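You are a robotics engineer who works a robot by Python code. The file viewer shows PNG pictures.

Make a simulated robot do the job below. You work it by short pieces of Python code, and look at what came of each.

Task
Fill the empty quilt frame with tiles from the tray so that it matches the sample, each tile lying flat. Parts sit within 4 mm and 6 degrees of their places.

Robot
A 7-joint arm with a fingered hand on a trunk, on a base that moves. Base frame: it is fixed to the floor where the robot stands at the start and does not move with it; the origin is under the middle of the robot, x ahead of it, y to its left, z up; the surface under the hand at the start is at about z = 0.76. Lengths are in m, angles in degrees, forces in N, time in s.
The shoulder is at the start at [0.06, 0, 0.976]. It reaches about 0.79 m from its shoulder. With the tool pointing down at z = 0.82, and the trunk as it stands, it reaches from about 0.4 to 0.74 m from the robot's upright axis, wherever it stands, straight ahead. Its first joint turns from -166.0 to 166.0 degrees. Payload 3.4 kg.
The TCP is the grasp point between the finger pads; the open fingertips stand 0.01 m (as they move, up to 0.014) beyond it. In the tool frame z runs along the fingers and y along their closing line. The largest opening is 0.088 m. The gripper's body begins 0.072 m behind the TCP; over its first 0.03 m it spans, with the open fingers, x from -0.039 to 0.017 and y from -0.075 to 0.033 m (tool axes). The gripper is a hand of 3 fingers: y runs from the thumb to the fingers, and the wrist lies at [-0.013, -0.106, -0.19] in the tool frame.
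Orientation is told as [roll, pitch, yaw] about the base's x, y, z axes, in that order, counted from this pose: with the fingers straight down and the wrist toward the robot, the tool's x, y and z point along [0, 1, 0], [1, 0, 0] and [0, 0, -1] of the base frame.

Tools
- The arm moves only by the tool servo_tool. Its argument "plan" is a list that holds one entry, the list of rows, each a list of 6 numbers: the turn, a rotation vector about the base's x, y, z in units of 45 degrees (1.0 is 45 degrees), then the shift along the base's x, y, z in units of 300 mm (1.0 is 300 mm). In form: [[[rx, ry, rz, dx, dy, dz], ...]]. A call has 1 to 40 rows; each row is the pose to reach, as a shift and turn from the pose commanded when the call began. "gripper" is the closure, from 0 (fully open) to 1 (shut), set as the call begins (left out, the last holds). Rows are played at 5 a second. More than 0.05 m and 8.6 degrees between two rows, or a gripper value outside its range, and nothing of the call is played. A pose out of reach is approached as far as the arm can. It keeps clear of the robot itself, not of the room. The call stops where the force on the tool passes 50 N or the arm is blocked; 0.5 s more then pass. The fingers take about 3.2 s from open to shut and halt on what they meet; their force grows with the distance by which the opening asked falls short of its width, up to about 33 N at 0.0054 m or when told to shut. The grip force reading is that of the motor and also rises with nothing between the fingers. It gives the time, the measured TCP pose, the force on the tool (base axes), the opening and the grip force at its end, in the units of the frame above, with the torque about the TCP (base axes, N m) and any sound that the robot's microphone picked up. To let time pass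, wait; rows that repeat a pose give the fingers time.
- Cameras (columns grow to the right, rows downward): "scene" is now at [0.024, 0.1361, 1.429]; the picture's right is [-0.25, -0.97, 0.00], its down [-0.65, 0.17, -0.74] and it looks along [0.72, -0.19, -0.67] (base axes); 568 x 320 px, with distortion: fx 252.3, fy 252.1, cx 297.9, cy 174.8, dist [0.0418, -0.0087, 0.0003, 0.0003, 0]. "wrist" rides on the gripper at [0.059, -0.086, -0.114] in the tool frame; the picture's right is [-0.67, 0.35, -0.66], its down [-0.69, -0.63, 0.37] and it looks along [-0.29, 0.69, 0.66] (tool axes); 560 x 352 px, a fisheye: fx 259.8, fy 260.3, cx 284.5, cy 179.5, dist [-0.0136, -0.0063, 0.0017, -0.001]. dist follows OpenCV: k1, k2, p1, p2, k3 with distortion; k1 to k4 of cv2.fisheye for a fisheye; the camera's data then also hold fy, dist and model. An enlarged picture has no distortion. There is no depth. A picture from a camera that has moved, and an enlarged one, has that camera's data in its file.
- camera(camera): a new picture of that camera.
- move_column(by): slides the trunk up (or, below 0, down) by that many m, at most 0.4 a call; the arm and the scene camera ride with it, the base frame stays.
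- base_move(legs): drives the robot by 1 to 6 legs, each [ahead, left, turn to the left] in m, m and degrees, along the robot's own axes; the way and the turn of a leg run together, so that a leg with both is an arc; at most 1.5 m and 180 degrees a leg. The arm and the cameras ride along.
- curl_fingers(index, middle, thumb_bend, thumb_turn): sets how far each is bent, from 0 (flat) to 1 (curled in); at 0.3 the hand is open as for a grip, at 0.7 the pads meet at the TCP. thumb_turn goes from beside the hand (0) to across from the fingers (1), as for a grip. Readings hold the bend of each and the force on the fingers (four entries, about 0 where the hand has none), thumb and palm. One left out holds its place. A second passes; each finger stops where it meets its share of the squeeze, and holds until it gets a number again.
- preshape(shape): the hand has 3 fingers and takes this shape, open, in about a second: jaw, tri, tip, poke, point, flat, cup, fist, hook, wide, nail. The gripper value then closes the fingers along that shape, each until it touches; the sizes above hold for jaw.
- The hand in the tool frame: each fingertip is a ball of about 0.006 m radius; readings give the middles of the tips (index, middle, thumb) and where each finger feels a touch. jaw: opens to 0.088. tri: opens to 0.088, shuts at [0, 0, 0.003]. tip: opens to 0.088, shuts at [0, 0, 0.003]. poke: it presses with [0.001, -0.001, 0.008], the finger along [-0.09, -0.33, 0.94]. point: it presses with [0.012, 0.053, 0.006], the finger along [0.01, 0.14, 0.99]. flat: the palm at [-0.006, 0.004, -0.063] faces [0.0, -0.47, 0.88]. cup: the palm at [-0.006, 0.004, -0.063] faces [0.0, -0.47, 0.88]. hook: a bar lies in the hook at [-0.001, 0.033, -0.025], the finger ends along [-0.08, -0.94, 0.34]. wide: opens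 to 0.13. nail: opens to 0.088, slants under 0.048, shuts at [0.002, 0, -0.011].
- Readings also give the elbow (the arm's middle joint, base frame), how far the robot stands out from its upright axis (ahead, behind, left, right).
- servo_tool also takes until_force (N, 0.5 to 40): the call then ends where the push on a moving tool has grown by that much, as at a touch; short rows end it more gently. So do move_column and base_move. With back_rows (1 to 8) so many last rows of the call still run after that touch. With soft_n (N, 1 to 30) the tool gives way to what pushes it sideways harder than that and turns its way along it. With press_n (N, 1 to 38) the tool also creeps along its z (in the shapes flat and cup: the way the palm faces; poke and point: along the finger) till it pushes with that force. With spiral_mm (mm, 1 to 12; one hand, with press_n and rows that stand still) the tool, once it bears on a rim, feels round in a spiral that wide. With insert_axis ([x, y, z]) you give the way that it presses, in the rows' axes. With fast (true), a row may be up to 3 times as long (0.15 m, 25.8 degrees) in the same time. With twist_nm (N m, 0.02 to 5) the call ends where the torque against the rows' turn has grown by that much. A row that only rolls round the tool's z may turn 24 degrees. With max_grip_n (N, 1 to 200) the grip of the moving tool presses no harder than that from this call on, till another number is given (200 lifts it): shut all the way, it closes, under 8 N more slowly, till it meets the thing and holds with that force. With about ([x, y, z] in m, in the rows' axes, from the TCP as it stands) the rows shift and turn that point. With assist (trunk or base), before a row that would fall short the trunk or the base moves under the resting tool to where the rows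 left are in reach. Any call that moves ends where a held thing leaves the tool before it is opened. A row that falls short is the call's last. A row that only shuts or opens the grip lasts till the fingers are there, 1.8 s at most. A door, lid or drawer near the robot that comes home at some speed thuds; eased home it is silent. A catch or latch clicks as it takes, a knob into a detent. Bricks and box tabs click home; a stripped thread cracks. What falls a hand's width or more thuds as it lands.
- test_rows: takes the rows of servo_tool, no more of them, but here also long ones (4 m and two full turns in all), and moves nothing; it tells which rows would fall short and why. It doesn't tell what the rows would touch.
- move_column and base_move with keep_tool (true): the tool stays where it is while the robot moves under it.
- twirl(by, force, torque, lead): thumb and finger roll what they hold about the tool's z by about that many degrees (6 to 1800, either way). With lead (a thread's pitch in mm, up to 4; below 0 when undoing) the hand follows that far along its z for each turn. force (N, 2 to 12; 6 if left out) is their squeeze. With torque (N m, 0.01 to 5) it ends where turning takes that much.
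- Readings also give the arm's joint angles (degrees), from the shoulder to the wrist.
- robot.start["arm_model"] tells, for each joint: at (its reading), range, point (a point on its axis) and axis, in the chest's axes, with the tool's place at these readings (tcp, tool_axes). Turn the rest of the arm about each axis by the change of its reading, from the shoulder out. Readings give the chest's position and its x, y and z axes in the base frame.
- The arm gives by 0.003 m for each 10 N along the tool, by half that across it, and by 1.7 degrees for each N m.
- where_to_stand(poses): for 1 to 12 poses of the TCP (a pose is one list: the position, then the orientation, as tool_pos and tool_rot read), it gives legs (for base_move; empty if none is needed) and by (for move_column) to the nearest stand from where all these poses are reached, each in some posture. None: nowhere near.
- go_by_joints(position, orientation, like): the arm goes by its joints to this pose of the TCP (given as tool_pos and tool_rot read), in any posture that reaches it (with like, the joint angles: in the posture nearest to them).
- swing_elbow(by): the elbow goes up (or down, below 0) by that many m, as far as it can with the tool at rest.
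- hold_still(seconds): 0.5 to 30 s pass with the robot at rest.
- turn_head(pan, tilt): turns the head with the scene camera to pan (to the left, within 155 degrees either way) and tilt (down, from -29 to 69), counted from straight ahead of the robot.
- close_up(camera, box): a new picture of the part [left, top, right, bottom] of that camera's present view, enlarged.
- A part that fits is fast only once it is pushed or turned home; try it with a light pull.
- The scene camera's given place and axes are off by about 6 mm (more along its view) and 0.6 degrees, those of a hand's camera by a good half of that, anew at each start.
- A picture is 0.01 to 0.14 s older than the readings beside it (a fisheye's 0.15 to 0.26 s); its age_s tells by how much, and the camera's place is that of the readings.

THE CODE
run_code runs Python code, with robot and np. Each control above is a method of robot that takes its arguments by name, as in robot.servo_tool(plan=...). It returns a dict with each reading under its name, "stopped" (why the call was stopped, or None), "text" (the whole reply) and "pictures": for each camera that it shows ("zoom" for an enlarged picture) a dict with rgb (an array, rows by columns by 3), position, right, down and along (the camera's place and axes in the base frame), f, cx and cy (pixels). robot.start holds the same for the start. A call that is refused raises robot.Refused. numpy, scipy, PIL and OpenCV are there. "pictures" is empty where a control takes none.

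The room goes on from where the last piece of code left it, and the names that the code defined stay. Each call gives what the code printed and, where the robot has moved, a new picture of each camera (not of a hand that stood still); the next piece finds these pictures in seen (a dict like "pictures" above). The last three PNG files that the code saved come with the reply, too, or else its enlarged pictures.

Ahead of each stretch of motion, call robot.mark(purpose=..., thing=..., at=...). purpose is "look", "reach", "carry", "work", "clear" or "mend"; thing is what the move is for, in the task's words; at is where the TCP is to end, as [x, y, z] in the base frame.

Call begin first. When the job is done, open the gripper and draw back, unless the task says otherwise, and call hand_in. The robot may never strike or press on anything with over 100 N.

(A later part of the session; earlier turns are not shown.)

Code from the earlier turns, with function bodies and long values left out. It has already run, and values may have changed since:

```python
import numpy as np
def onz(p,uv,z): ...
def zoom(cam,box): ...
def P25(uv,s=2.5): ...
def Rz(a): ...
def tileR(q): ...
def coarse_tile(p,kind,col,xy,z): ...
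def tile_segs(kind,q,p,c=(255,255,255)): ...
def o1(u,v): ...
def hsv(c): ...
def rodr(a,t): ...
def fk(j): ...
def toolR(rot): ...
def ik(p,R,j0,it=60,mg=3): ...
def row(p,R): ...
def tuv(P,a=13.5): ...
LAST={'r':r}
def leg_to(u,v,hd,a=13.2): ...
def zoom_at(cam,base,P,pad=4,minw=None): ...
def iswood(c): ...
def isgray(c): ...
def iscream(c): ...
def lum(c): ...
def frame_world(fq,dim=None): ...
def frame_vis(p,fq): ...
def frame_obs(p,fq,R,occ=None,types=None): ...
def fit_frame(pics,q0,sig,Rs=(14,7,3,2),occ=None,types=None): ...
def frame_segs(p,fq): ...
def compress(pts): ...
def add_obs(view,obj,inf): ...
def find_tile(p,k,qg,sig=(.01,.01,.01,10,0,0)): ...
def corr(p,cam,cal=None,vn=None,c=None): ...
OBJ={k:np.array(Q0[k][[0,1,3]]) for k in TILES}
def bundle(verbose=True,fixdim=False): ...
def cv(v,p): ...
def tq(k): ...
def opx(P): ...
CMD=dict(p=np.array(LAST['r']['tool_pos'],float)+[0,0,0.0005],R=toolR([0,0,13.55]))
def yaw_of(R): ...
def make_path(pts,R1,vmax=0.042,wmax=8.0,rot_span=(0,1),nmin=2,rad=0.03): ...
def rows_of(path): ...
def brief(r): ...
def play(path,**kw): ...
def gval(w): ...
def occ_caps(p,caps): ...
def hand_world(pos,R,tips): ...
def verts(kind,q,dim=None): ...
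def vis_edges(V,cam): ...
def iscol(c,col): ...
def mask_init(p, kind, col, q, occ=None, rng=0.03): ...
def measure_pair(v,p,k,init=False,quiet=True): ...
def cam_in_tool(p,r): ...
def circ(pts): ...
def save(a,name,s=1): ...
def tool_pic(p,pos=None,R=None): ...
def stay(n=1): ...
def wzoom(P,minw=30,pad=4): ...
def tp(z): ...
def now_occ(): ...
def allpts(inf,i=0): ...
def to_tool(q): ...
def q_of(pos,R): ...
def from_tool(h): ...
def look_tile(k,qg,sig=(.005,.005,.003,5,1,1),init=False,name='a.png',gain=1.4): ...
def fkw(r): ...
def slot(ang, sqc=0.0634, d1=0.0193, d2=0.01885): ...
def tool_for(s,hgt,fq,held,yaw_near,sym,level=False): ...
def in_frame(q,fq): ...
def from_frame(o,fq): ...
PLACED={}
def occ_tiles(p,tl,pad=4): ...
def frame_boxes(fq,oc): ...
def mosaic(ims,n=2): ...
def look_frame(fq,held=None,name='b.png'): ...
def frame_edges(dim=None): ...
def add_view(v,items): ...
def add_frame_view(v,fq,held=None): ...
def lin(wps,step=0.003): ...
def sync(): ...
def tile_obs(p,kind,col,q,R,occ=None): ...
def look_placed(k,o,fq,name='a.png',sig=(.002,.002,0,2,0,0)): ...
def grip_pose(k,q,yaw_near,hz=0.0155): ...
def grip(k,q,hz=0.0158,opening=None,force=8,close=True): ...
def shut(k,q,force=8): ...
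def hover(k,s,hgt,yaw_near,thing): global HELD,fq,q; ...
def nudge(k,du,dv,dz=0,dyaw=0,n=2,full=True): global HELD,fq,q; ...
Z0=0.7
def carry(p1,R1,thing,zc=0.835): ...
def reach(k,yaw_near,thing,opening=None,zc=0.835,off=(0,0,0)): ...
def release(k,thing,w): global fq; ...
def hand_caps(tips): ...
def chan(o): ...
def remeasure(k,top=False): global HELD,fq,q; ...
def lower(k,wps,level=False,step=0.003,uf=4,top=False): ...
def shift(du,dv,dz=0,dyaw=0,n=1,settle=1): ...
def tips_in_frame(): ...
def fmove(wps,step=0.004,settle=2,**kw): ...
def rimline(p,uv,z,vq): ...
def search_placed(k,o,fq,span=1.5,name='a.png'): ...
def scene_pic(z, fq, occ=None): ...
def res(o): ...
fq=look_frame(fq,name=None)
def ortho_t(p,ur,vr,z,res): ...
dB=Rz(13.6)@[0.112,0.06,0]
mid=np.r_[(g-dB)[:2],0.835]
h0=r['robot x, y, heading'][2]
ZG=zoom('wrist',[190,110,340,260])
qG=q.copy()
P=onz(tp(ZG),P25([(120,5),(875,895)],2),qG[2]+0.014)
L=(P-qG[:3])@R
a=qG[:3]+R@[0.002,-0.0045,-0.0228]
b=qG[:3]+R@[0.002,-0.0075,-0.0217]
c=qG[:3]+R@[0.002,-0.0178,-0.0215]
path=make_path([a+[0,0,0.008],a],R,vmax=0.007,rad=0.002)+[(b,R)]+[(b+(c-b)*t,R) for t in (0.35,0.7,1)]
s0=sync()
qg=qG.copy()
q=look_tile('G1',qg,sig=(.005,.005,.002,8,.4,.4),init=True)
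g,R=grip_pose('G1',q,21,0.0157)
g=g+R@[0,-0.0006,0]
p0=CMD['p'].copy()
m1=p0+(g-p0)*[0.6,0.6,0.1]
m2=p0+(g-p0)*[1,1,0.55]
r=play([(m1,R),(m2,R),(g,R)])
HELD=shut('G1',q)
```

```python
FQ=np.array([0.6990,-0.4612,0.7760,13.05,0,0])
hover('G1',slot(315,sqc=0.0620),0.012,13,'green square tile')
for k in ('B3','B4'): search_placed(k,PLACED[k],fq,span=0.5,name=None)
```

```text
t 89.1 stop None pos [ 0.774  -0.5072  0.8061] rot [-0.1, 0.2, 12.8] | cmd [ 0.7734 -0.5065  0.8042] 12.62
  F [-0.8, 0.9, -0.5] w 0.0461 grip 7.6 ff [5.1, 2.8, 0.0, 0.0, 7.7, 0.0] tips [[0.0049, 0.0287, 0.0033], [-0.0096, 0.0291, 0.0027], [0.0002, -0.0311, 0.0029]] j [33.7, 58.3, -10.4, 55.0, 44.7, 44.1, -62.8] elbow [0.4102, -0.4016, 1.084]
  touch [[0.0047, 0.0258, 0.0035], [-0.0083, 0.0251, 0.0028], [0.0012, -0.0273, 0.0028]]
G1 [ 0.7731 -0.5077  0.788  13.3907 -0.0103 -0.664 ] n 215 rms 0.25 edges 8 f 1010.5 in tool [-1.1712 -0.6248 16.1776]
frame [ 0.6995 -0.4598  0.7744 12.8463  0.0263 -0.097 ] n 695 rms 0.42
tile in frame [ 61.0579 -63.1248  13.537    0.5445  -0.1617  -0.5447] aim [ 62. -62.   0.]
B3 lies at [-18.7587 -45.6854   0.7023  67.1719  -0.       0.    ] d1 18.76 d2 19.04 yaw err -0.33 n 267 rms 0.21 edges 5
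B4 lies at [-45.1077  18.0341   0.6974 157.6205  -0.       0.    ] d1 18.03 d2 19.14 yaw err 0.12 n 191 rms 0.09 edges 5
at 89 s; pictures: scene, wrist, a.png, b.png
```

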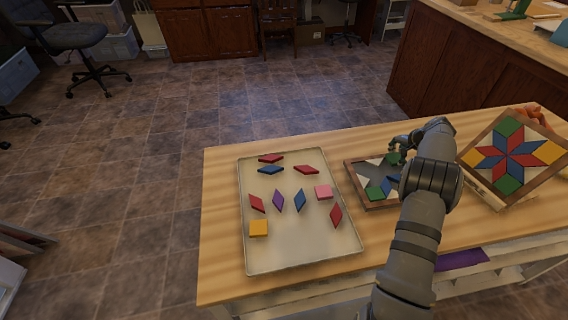

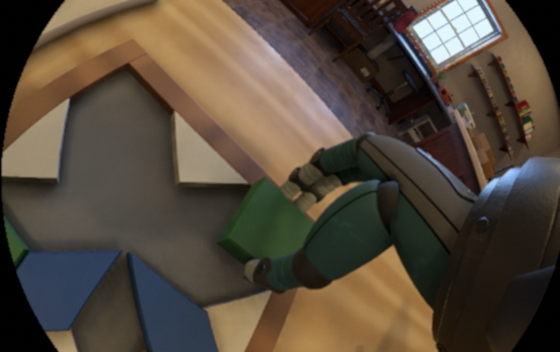

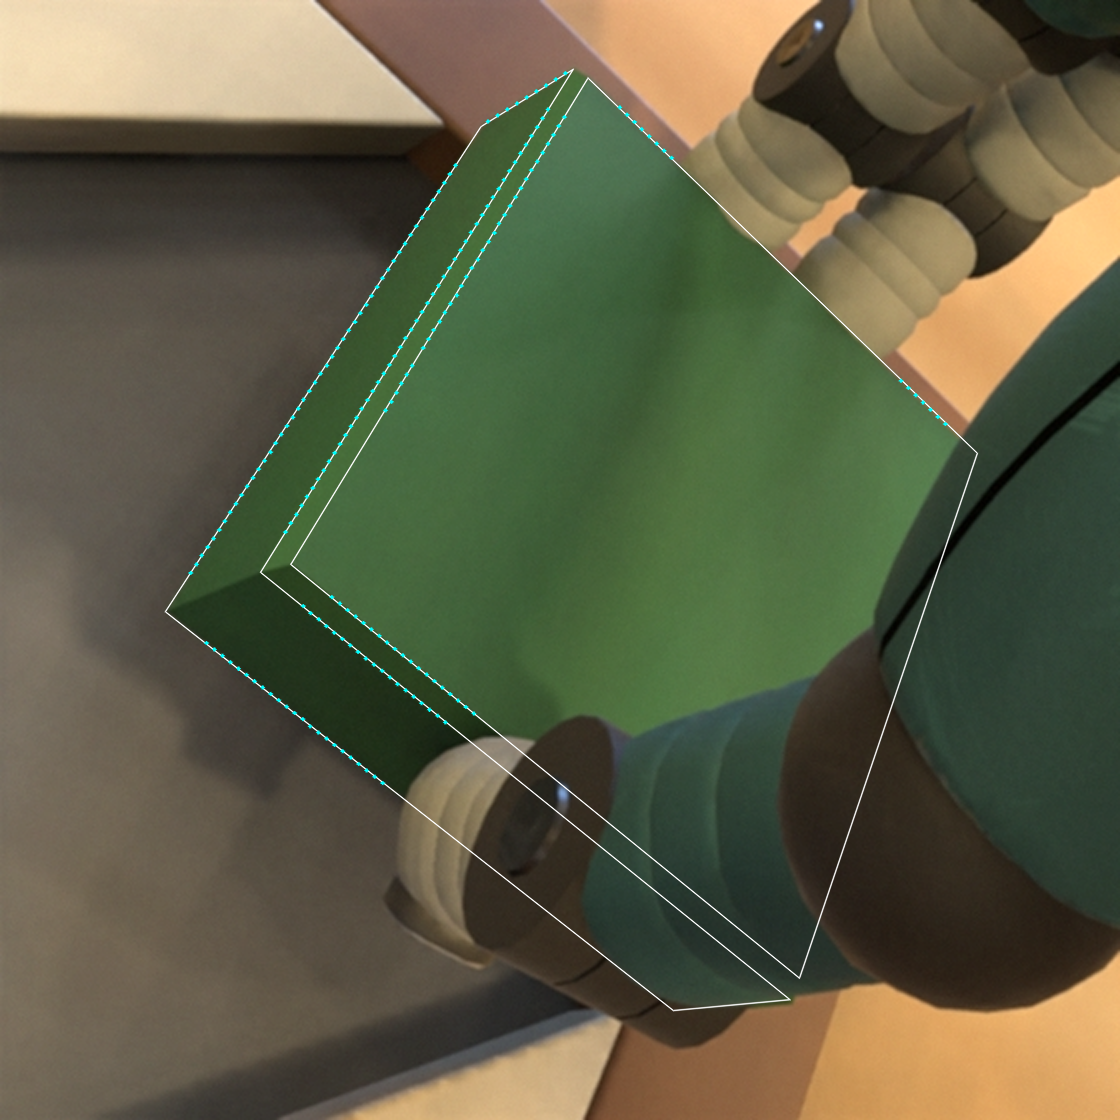

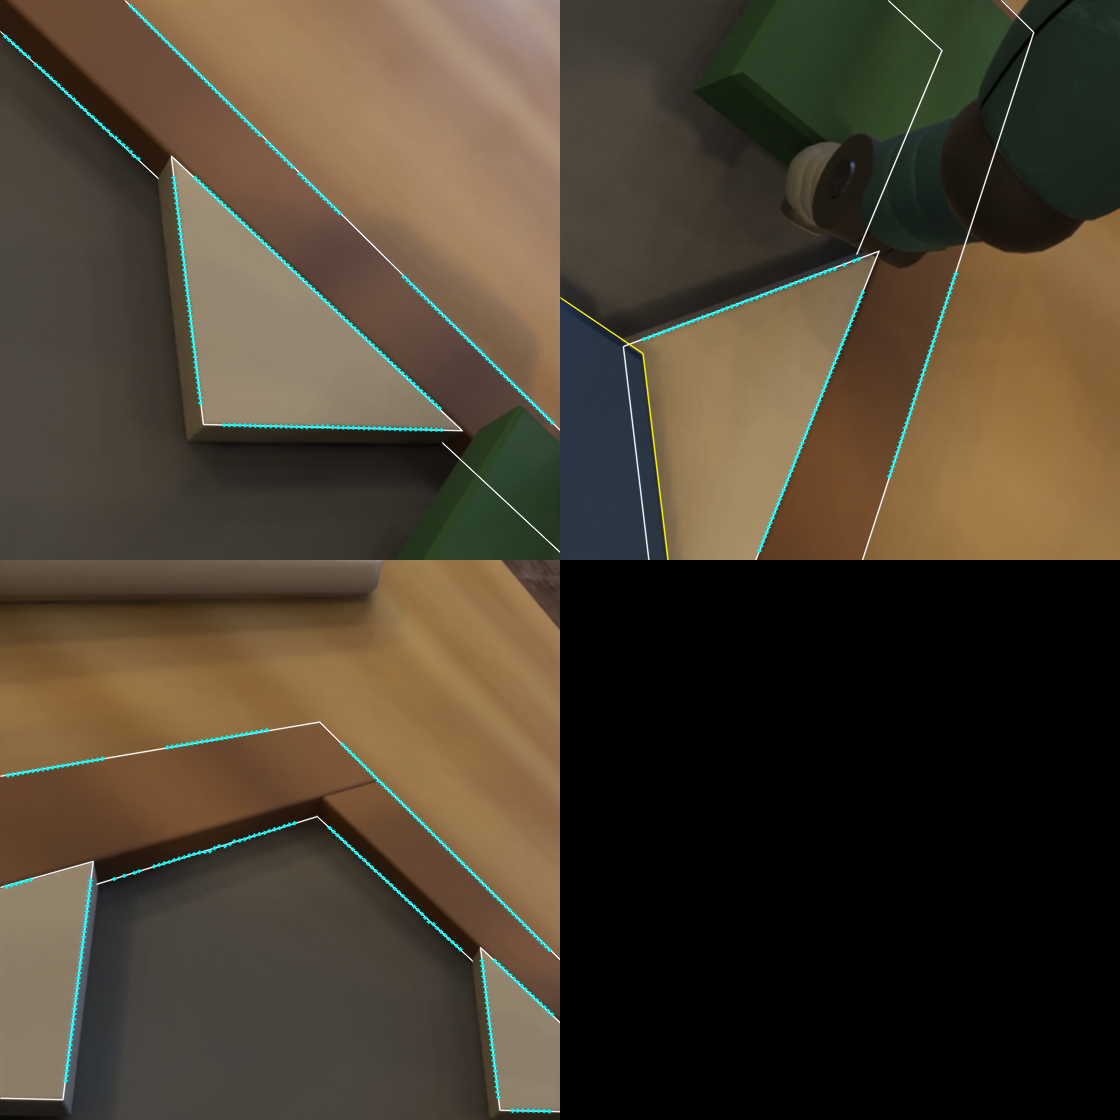

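```python
o=lower('G1',[(slot(315,sqc=0.0624),0.009)])
if abs(abs(o[0])-abs(o[1]))<0.8 and max(abs(o[:2]))<63.1:
    o=lower('G1',[(slot(315,sqc=0.0625),0.0055),(slot(315,sqc=0.0633),0.003)])
```

```text
t 90.1 stop None pos [ 0.7757 -0.5067  0.8019] rot [-0.1, 0.3, 12.3] | cmd [ 0.7746 -0.5055  0.7997] 12.07
  F [0.6, -0.3, -0.7] w 0.0461 grip 7.8 ff [5.0, 2.7, 0.0, 0.0, 7.8, 0.0] tips [[0.0049, 0.0287, 0.0033], [-0.0096, 0.0291, 0.0027], [0.0002, -0.0311, 0.0029]] j [33.4, 58.9, -10.5, 54.6, 44.7, 43.5, -62.3] elbow [0.4117, -0.4023, 1.082]
  touch [[0.0047, 0.0253, 0.0033], [-0.0086, 0.0248, 0.0026], [0.0002, -0.0272, 0.003]] mean F [-0.07, 0.1, 0.1]
frame [ 0.6986 -0.4598  0.7743 12.728   0.0503 -0.0691] n 676 rms 0.44
tile in frame [ 63.422  -62.4252   9.1246   0.1012  -0.2077  -0.5398]  n 203 rms 0.24 in tool [-1.1668 -0.623  16.2035]
at 90 s; pictures: scene, wrist, a.png
```

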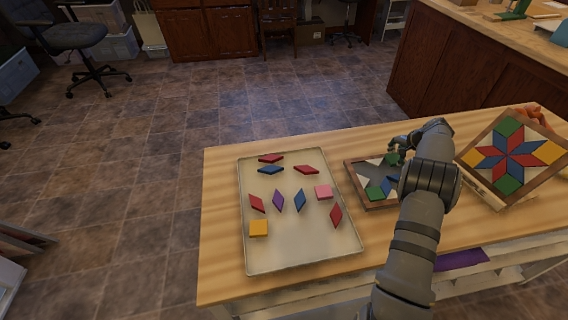

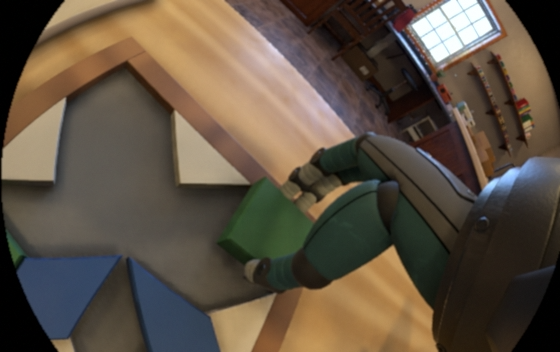

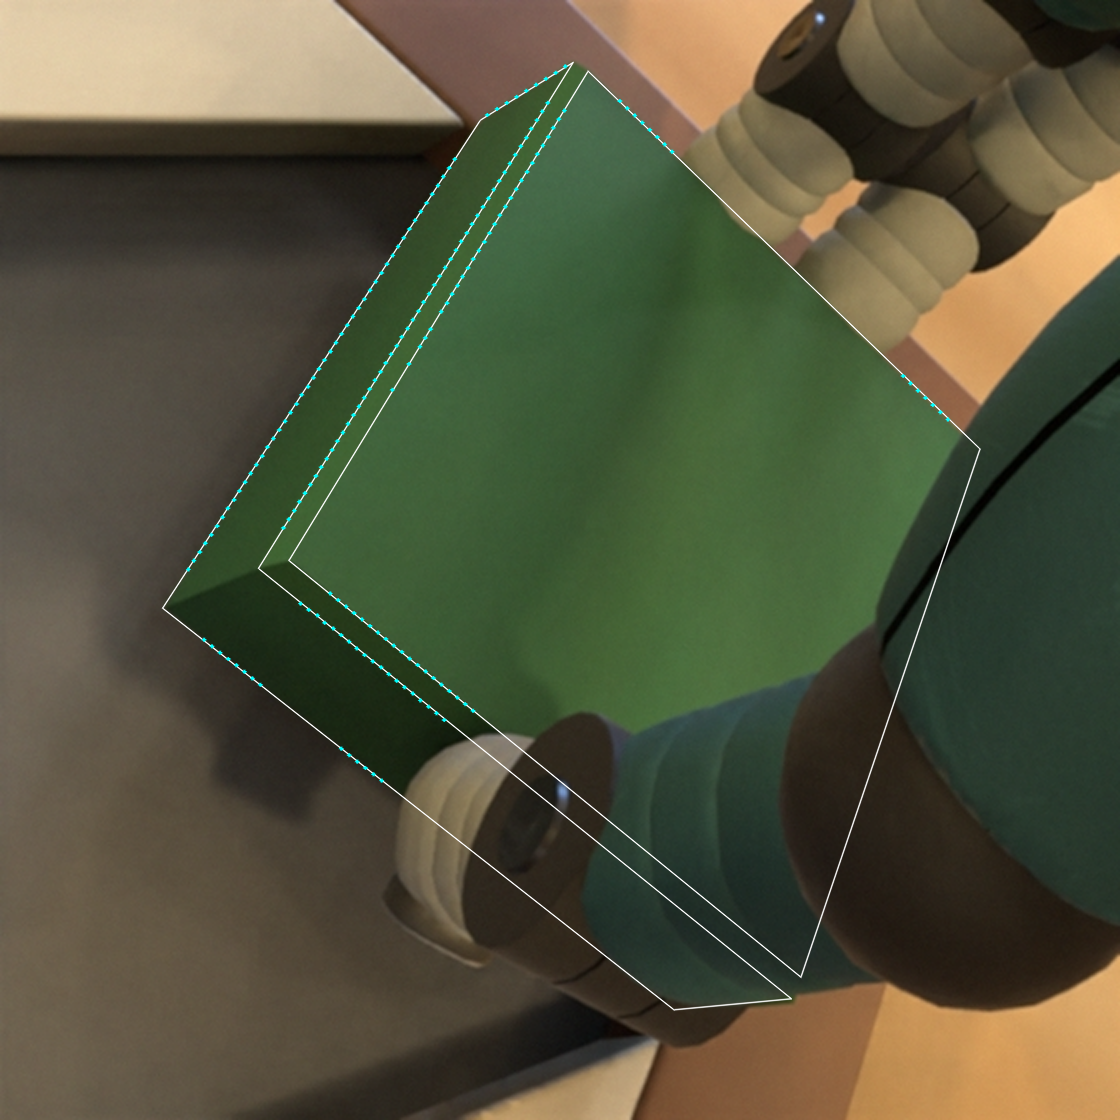

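```python
o=lower('G1',[(np.array([0.0626,-0.0626,0]),0.0085),(np.array([0.0626,-0.0626,0]),0.0055),(np.array([0.0628,-0.0629,0]),0.004),(np.array([0.0633,-0.0633,0]),0.003)])
```

```text
t 91.5 stop None pos [ 0.7766 -0.5074  0.795 ] rot [-0.1, 0.3, 12.3] | cmd [ 0.7747 -0.5063  0.7935] 11.97
  F [-0.2, 0.4, -0.3] w 0.0461 grip 7.5 ff [5.1, 2.8, 0.1, 0.0, 7.9, 0.0] tips [[0.0049, 0.0287, 0.0033], [-0.0096, 0.0291, 0.0027], [0.0002, -0.0311, 0.0029]] j [33.7, 59.9, -10.1, 54.3, 44.9, 42.9, -62.8] elbow [0.4132, -0.4018, 1.0748]
  touch [[0.0053, 0.0245, 0.0033], [-0.0093, 0.0245, 0.0028], [0.0001, -0.0275, 0.0032]] mean F [0.16, 0.15, -0.63]
frame [ 0.6987 -0.4593  0.7751 12.7029  0.0479 -0.0463] n 657 rms 0.46
tile in frame [ 63.1273 -63.728    2.2582   0.0676  -0.0853  -0.5712]  n 202 rms 0.25 in tool [-1.1002 -0.6508 16.1791]
at 92 s; pictures: scene, wrist, a.png
```

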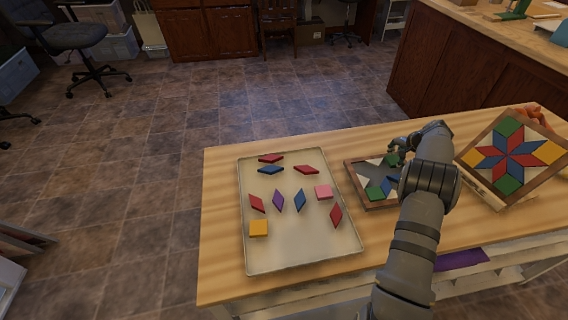

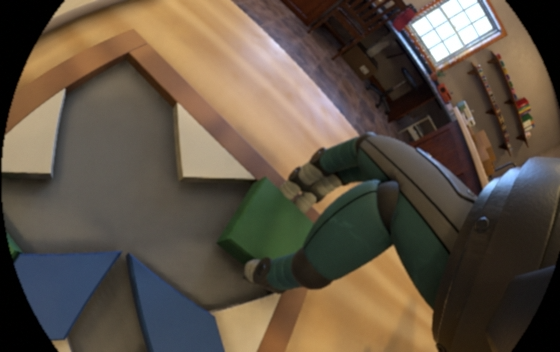

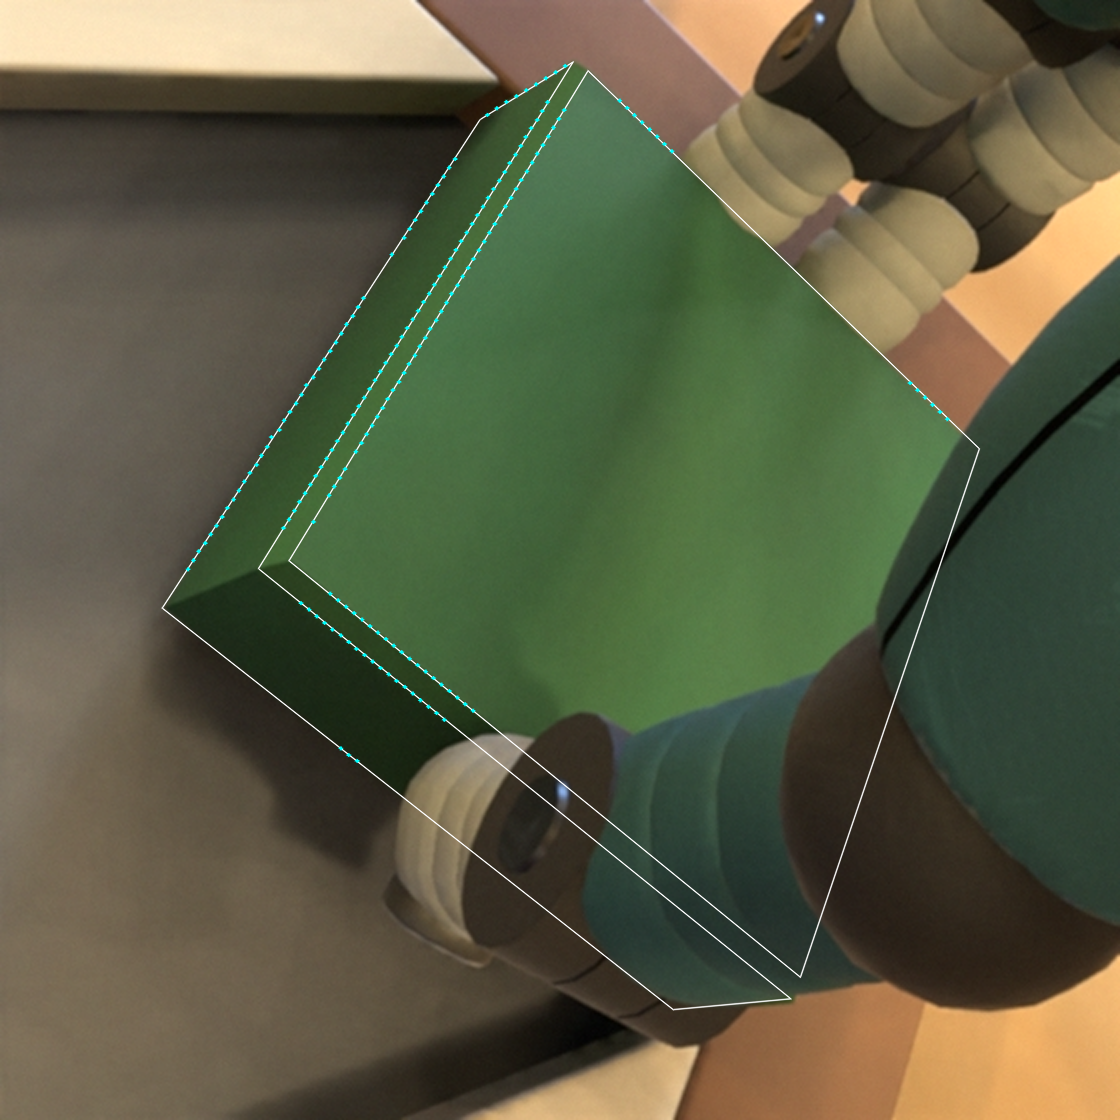

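```python
def release(k,thing,w):
    global fq
    o=in_frame(from_tool(HELD),fq); o[2]=Z0; o[4:]=0
    robot.mark(purpose='clear',thing=thing,at=(CMD['p']+[0,0,0.03]).tolist())
    play(stay(1),gripper=gval(w)); PLACED[k]=o
    fq=look_frame(fq,name=None); PLACED[k]=search_placed(k,o,fq,span=1.0); look_placed(k,PLACED[k],fq,name=None,sig=(.002,.002,.001,2,1,1)); print(tips_in_frame())
release('G1','green square tile',0.058)
```

```text
t 92.7 stop None pos [ 0.7766 -0.5074  0.795 ] rot [-0.1, 0.3, 12.3] | cmd [ 0.7747 -0.5063  0.7935] 11.97
  F [-0.4, 0.0, -0.8] w 0.058 grip 0.1 ff [0.0, 0.0, 0.0, 0.0, 0.1, 0.1] tips [[0.0058, 0.0342, 0.0034], [-0.009, 0.0355, 0.003], [-0.0002, -0.0348, 0.0029]] j [33.7, 59.9, -10.1, 54.3, 44.9, 43.0, -62.8] elbow [0.4132, -0.4018, 1.0748]
frame [ 0.6984 -0.4594  0.7752 12.7143  0.0729 -0.0811] n 691 rms 0.38
G1 lies at [ 62.7589 -64.4958   0.703   -0.6374  -0.       0.    ]  n 140 rms 0.33 edges 5
G1 lies at [ 62.1315 -64.3495   1.5241  -0.9098  -0.254    0.2793] n 139 rms 0.18 edges 5
[[ 98.3364 -57.2421  14.7885]
 [ 99.4455 -72.0573  15.2004]
 [ 29.2655 -62.3482  15.4079]]
at 93 s; pictures: scene, wrist, a.png
```

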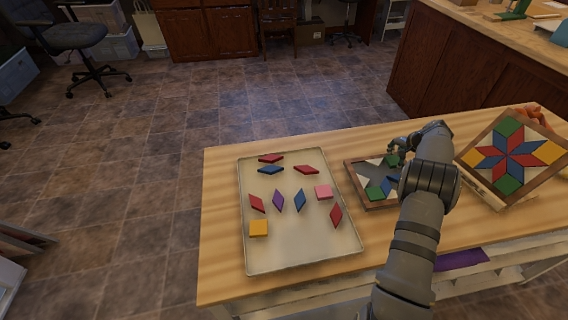

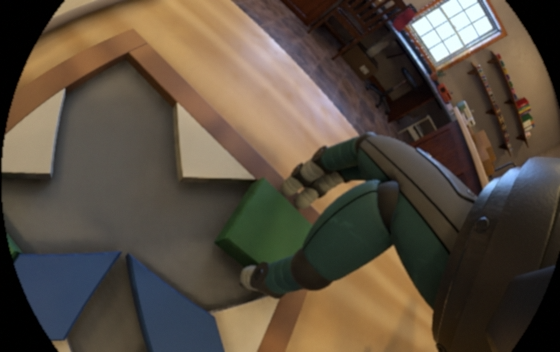

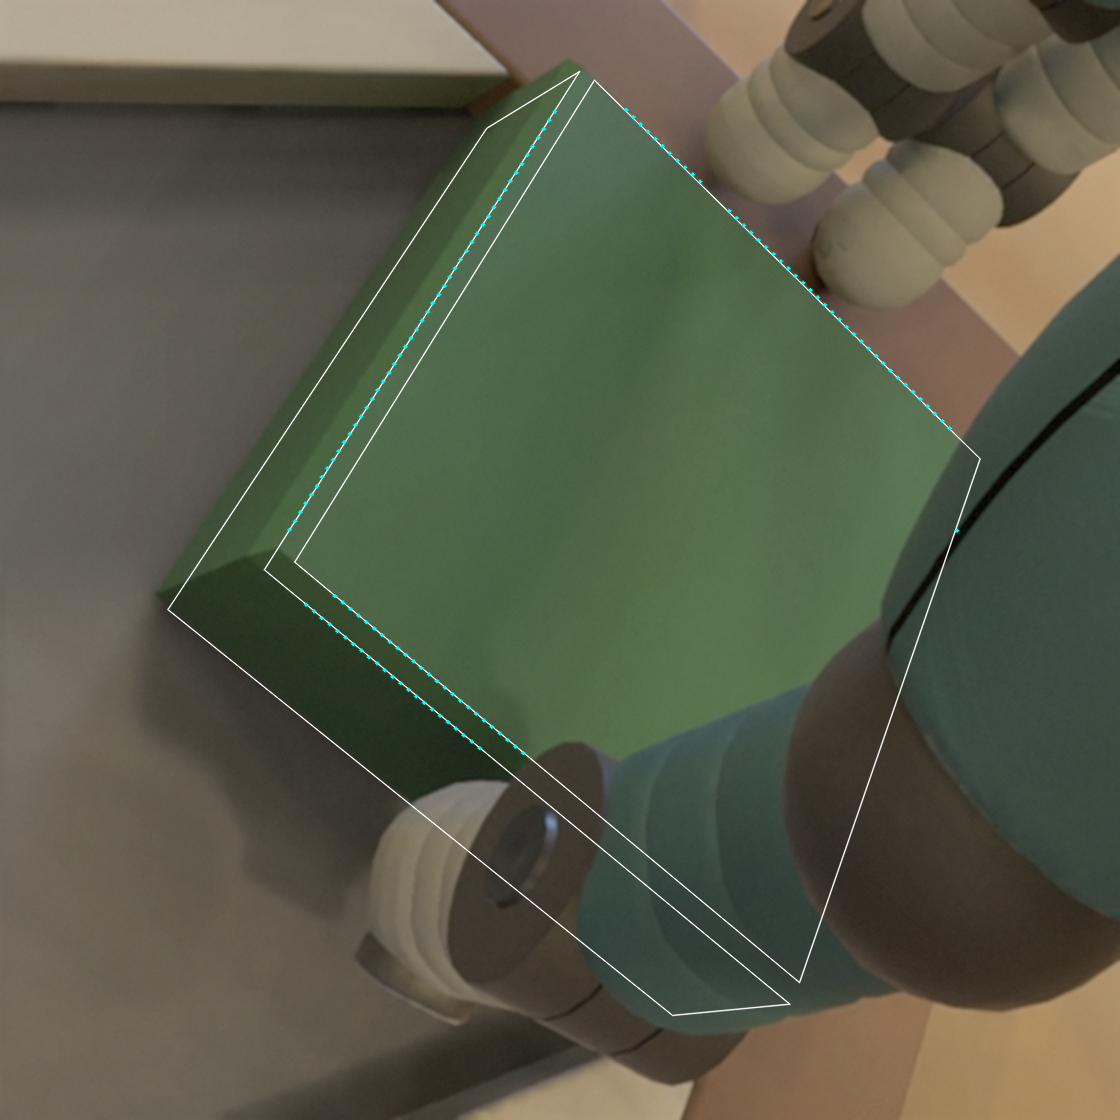

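```python
robot.mark(purpose='work',thing='green square tile',at=(CMD['p']+tileR(fq)@[0.003,-0.0005,0.0005]).tolist())
r=fmove([(3.1,-0.5,0.5)],step=0.002,until_force=3)
fq=look_frame(fq,name=None); print(tips_in_frame())
PLACED['G1']=look_placed('G1',np.array([63.4,-63.0,Z0,0,0,0]),fq)
qq=look_tile('G1',from_frame(PLACED['G1'],fq),sig=(.002,.002,0.0002,2,0,0),name=None); print(in_frame(qq,fq))
```

```text
t 93.7 stop None pos [ 0.7783 -0.5069  0.7942] rot [-0.1, 0.3, 12.3] | cmd [ 0.7778 -0.5061  0.794 ] 11.97
  F [-1.0, 0.2, 0.0] w 0.0583 grip 0.0 ff [0.0, 0.1, 0.0, 0.0, 0.0, 0.1] tips [[0.0058, 0.0342, 0.0034], [-0.009, 0.0355, 0.003], [-0.0002, -0.0348, 0.0029]] j [33.5, 60.7, -10.3, 52.8, 44.6, 43.4, -62.0] elbow [0.4141, -0.4046, 1.0755]
  mean F [0.01, -0.25, 0.31] None
frame [ 0.6985 -0.46    0.7756 12.6394  0.0318 -0.0883] n 713 rms 0.45
[[101.5475 -56.9628  14.9289]
 [102.6759 -71.7768  15.3301]
 [ 32.4833 -62.1596  15.5422]]
G1 lies at [ 63.0005 -64.615    0.701   -0.5209   0.      -0.    ] n 133 rms 0.39 edges 5
G1 [ 0.7738 -0.5078  0.7764 12.0388  0.0318 -0.0883] n 249 rms 0.4 edges 8 f 995.7 in tool [-0.769  -4.2573 17.6425]
[ 62.9933 -63.0869   0.7504  -0.6006   0.      -0.    ]
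at 94 s; pictures: scene, wrist, a.png
```

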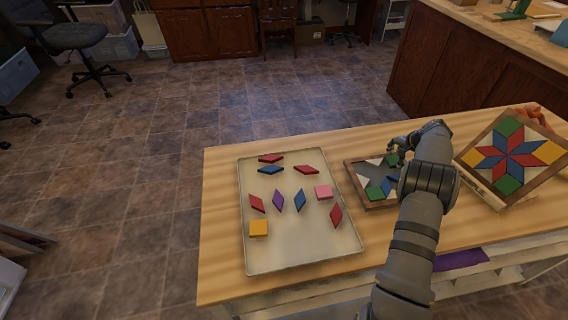

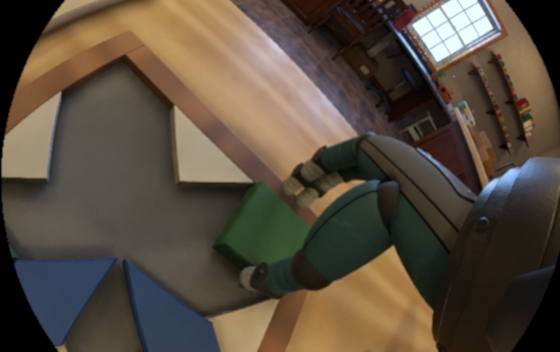

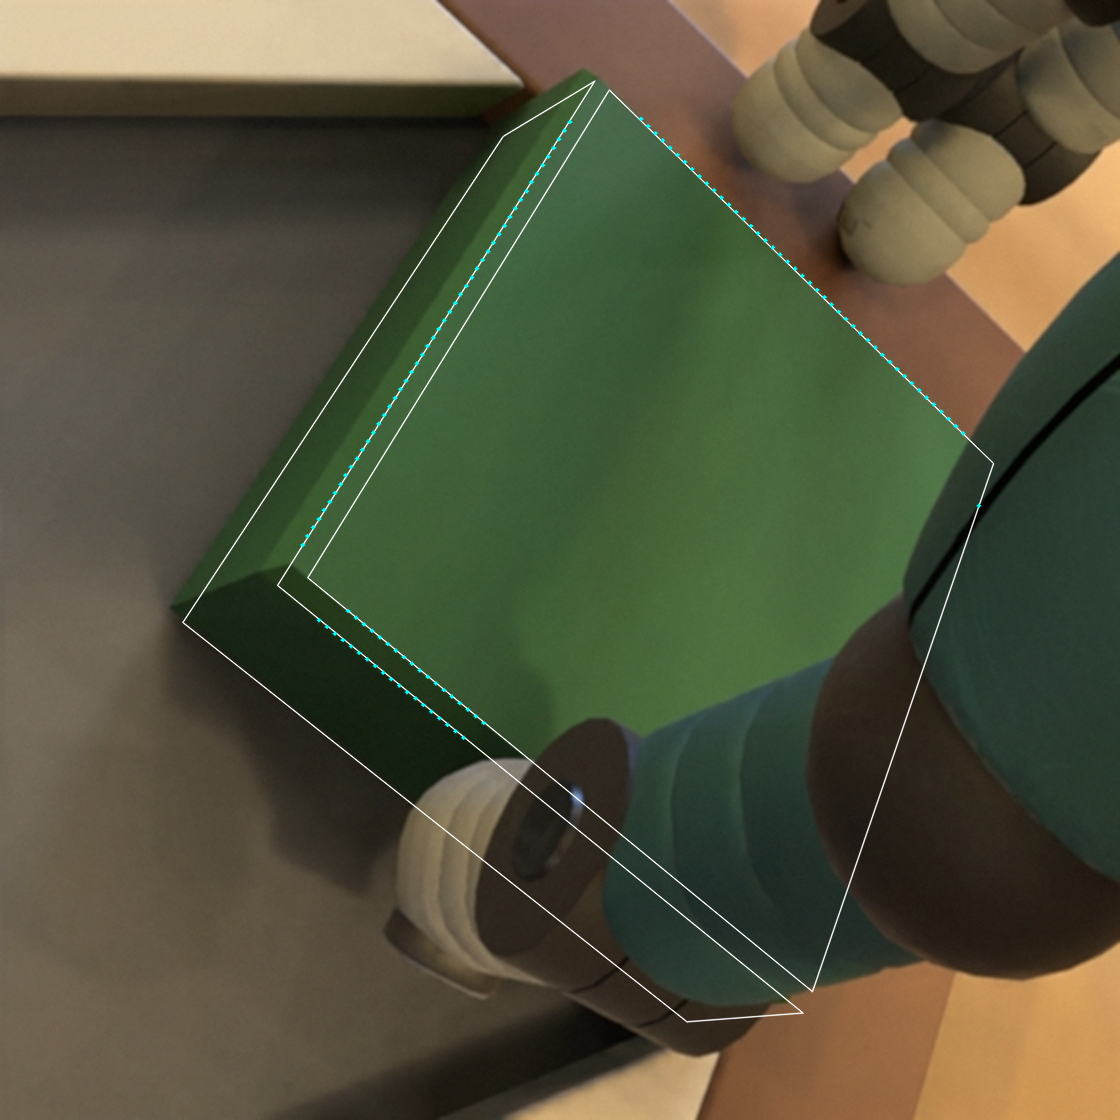

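```python
r=fmove([(1.2,0,0)],step=0.002,until_force=3)
fq=look_frame(fq,name=None)
qq=look_tile('G1',from_frame(np.array([63.4,-63.1,Z0,-0.2,0,0]),fq),sig=(.002,.002,0.0002,2,0,0),name='c.png'); PLACED['G1']=in_frame(qq,fq); PLACED['G1'][2]=Z0; print(PLACED['G1'])
FQ=np.array([0.6988,-0.4598,0.7752,12.9,0,0])
q=reach('Y1',7,'yellow square tile',0.062)
```

```text
t 94.6 stop None pos [ 0.7802 -0.5057  0.7945] rot [-0.1, 0.3, 12.3] | cmd [ 0.779  -0.5059  0.794 ] 11.97
  F [-0.2, -0.1, 1.3] w 0.0586 grip 0.0 ff [0.0, 0.0, 0.0, 0.0, 0.3, 0.1] tips [[0.0058, 0.0342, 0.0034], [-0.009, 0.0355, 0.003], [-0.0002, -0.0348, 0.0029]] j [33.4, 60.9, -10.4, 52.6, 44.5, 43.4, -61.8] elbow [0.4149, -0.3987, 1.072]
  mean F [-0.03, -0.06, -0.07] [None, None, [0.0, -0.03, 0.0039]]
frame [ 0.6988 -0.4605  0.7759 12.7003  0.0762 -0.0756] n 709 rms 0.41
G1 [ 0.7741 -0.5081  0.7768 12.0895  0.0762 -0.0756] n 243 rms 0.37 edges 9 f 994.8 in tool [-1.2116 -5.2027 17.2055]
[ 63.0421 -63.0368   0.7     -0.6108  -0.       0.    ]
t 100.5 stop None pos [ 0.4995 -0.0575  0.8025] rot [-0.1, -0.1, 6.9] | cmd [ 0.4974 -0.0581  0.8035] 6.56
  F [0.6, 0.1, -0.4] w 0.0622 grip 0.0 ff [0.1, 0.1, 0.1, 0.1, 0.0, 0.1] tips [[0.0052, 0.0372, 0.0032], [-0.009, 0.0359, 0.0025], [0.0003, -0.0382, 0.0033]] j [-94.6, 29.2, -65.0, 129.4, 3.0, 9.6, 43.1] elbow [0.1774, -0.1699, 1.1955]
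Y1 [ 0.4987 -0.06    0.7647  6.4207 -0.1482 -0.3321] n 303 rms 0.25 edges 9 f 1076.7 in tool [-2.0371  1.0564 38.7892]
at 100 s; pictures: scene, wrist, c.png, a.png
```

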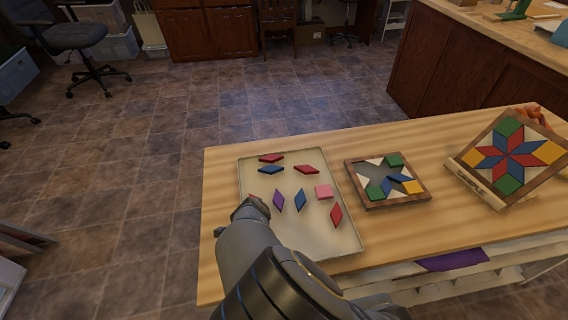

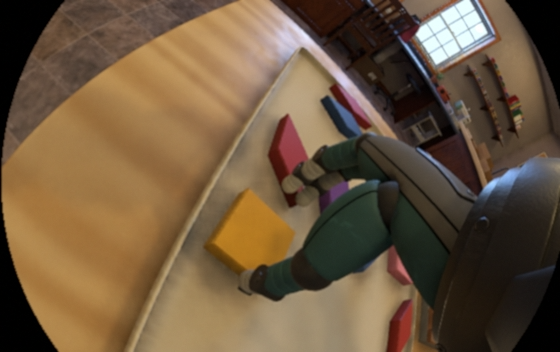

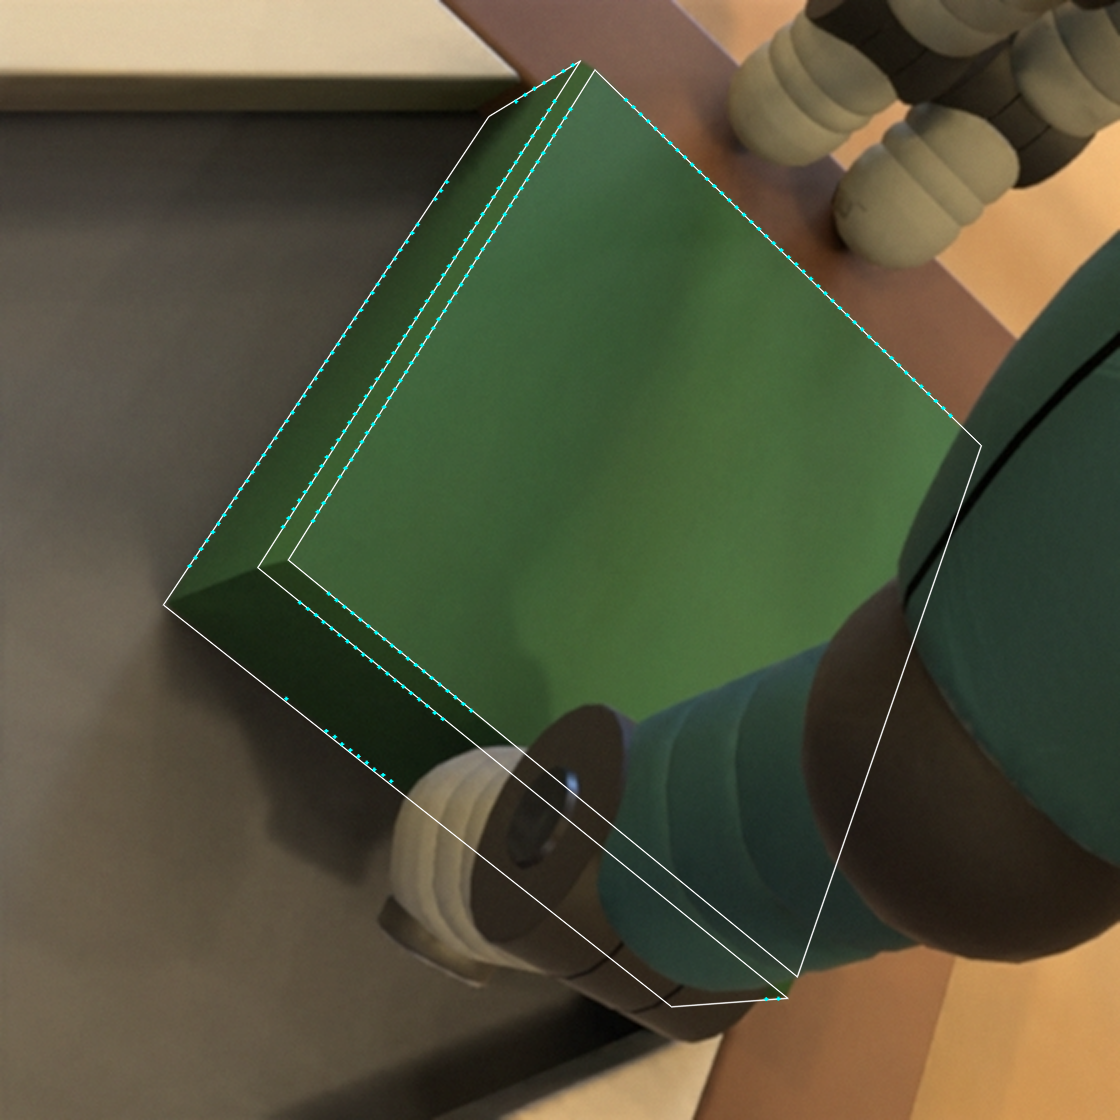

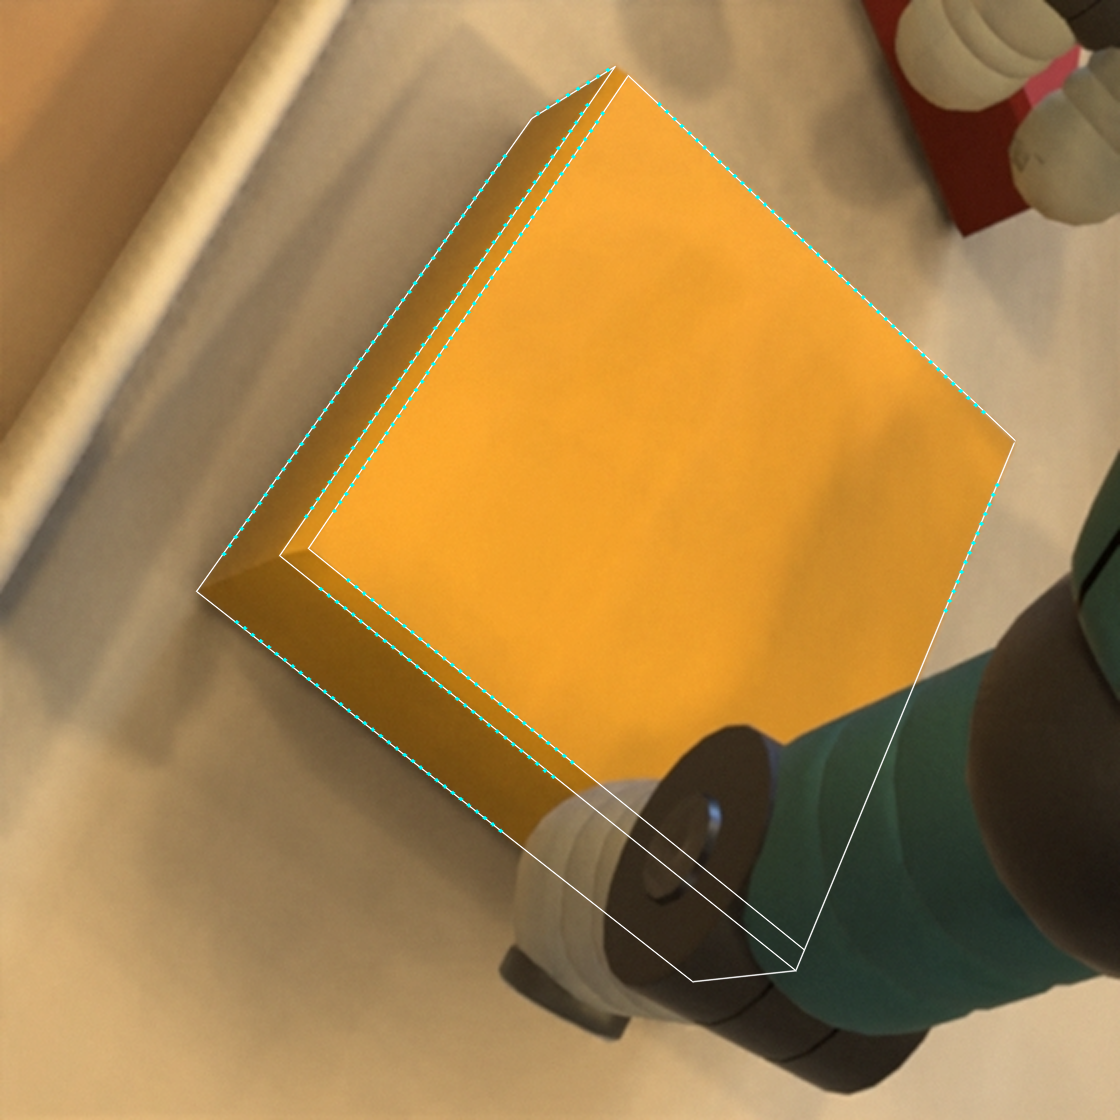

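```python
HELD=grip('Y1',q,hz=0.0154)
assert 0.014<HELD[0][2]<0.0168 and LAST['r']['grasp_force']>6
hover('Y1',slot(45,sqc=0.0623),0.0108,13,'yellow square tile')
```

```text
t 101.8 stop None pos [ 0.5005 -0.0588  0.7807] rot [-0.1, -0.1, 6.8] | cmd [ 0.4986 -0.0588  0.7801] 6.42
  F [-0.8, 0.0, 0.4] w 0.0622 grip 0.0 ff [0.1, 0.0, 0.0, 0.0, 0.0, 0.0] tips [[0.0052, 0.0372, 0.0032], [-0.009, 0.0359, 0.0025], [0.0003, -0.0382, 0.0033]] j [-88.9, 32.1, -58.8, 129.4, 4.7, 5.7, 43.3] elbow [0.1828, -0.1544, 1.187]
t 103.1 stop None pos [ 0.5    -0.0591  0.7806] rot [-0.1, -0.1, 6.8] | cmd [ 0.4986 -0.0588  0.7801] 6.42
  F [-0.3, -0.8, -0.3] w 0.047 grip 7.9 ff [4.8, 2.6, 0.0, 0.0, 7.3, 0.0] tips [[0.0046, 0.0279, 0.0028], [-0.0092, 0.0276, 0.0034], [0.0005, -0.0323, 0.0023]] j [-89.0, 32.1, -58.8, 129.6, 4.7, 5.6, 43.3] elbow [0.1828, -0.1544, 1.187]
  touch [[0.005, 0.0232, 0.0031], [-0.0085, 0.0242, 0.0039], [-0.0002, -0.0274, 0.0034]]
Y1 [ 0.4972 -0.0597  0.7646  6.326  -0.1342 -0.3486] n 231 rms 0.27 edges 8 f 1011.4 in tool [-0.7869 -1.4813 15.5385]
t 108.0 stop None pos [ 0.7489 -0.3845  0.8023] rot [-0.3, 0.0, 13.2] | cmd [ 0.7469 -0.3841  0.8015] 13.0
  F [-1.0, -0.1, 0.5] w 0.0457 grip 7.7 ff [4.8, 2.7, 0.0, 0.0, 7.5, 0.0] tips [[0.005, 0.0266, 0.0028], [-0.0092, 0.0276, 0.0034], [-0.0007, -0.0314, 0.0024]] j [30.4, 42.6, 5.2, 83.0, 31.2, 24.2, -52.5] elbow [0.3838, -0.3682, 1.1454]
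  touch [[0.0046, 0.0239, 0.0026], [-0.0082, 0.0248, 0.0022], [-0.0014, -0.0286, 0.0019]]
Y1 [ 0.7454 -0.3857  0.7861 13.3278  0.2041 -0.2515] n 213 rms 0.16 edges 8 f 1007.7 in tool [-1.216  -1.7847 15.4521]
frame [ 0.6973 -0.4604  0.7756 13.0134  0.0868  0.035 ] n 561 rms 0.29
tile in frame [63.666  61.9777 10.4452  0.3146  0.0498 -0.3055] aim [62.3 62.3  0. ]
at 108 s; pictures: scene, wrist, a.png, b.png
```

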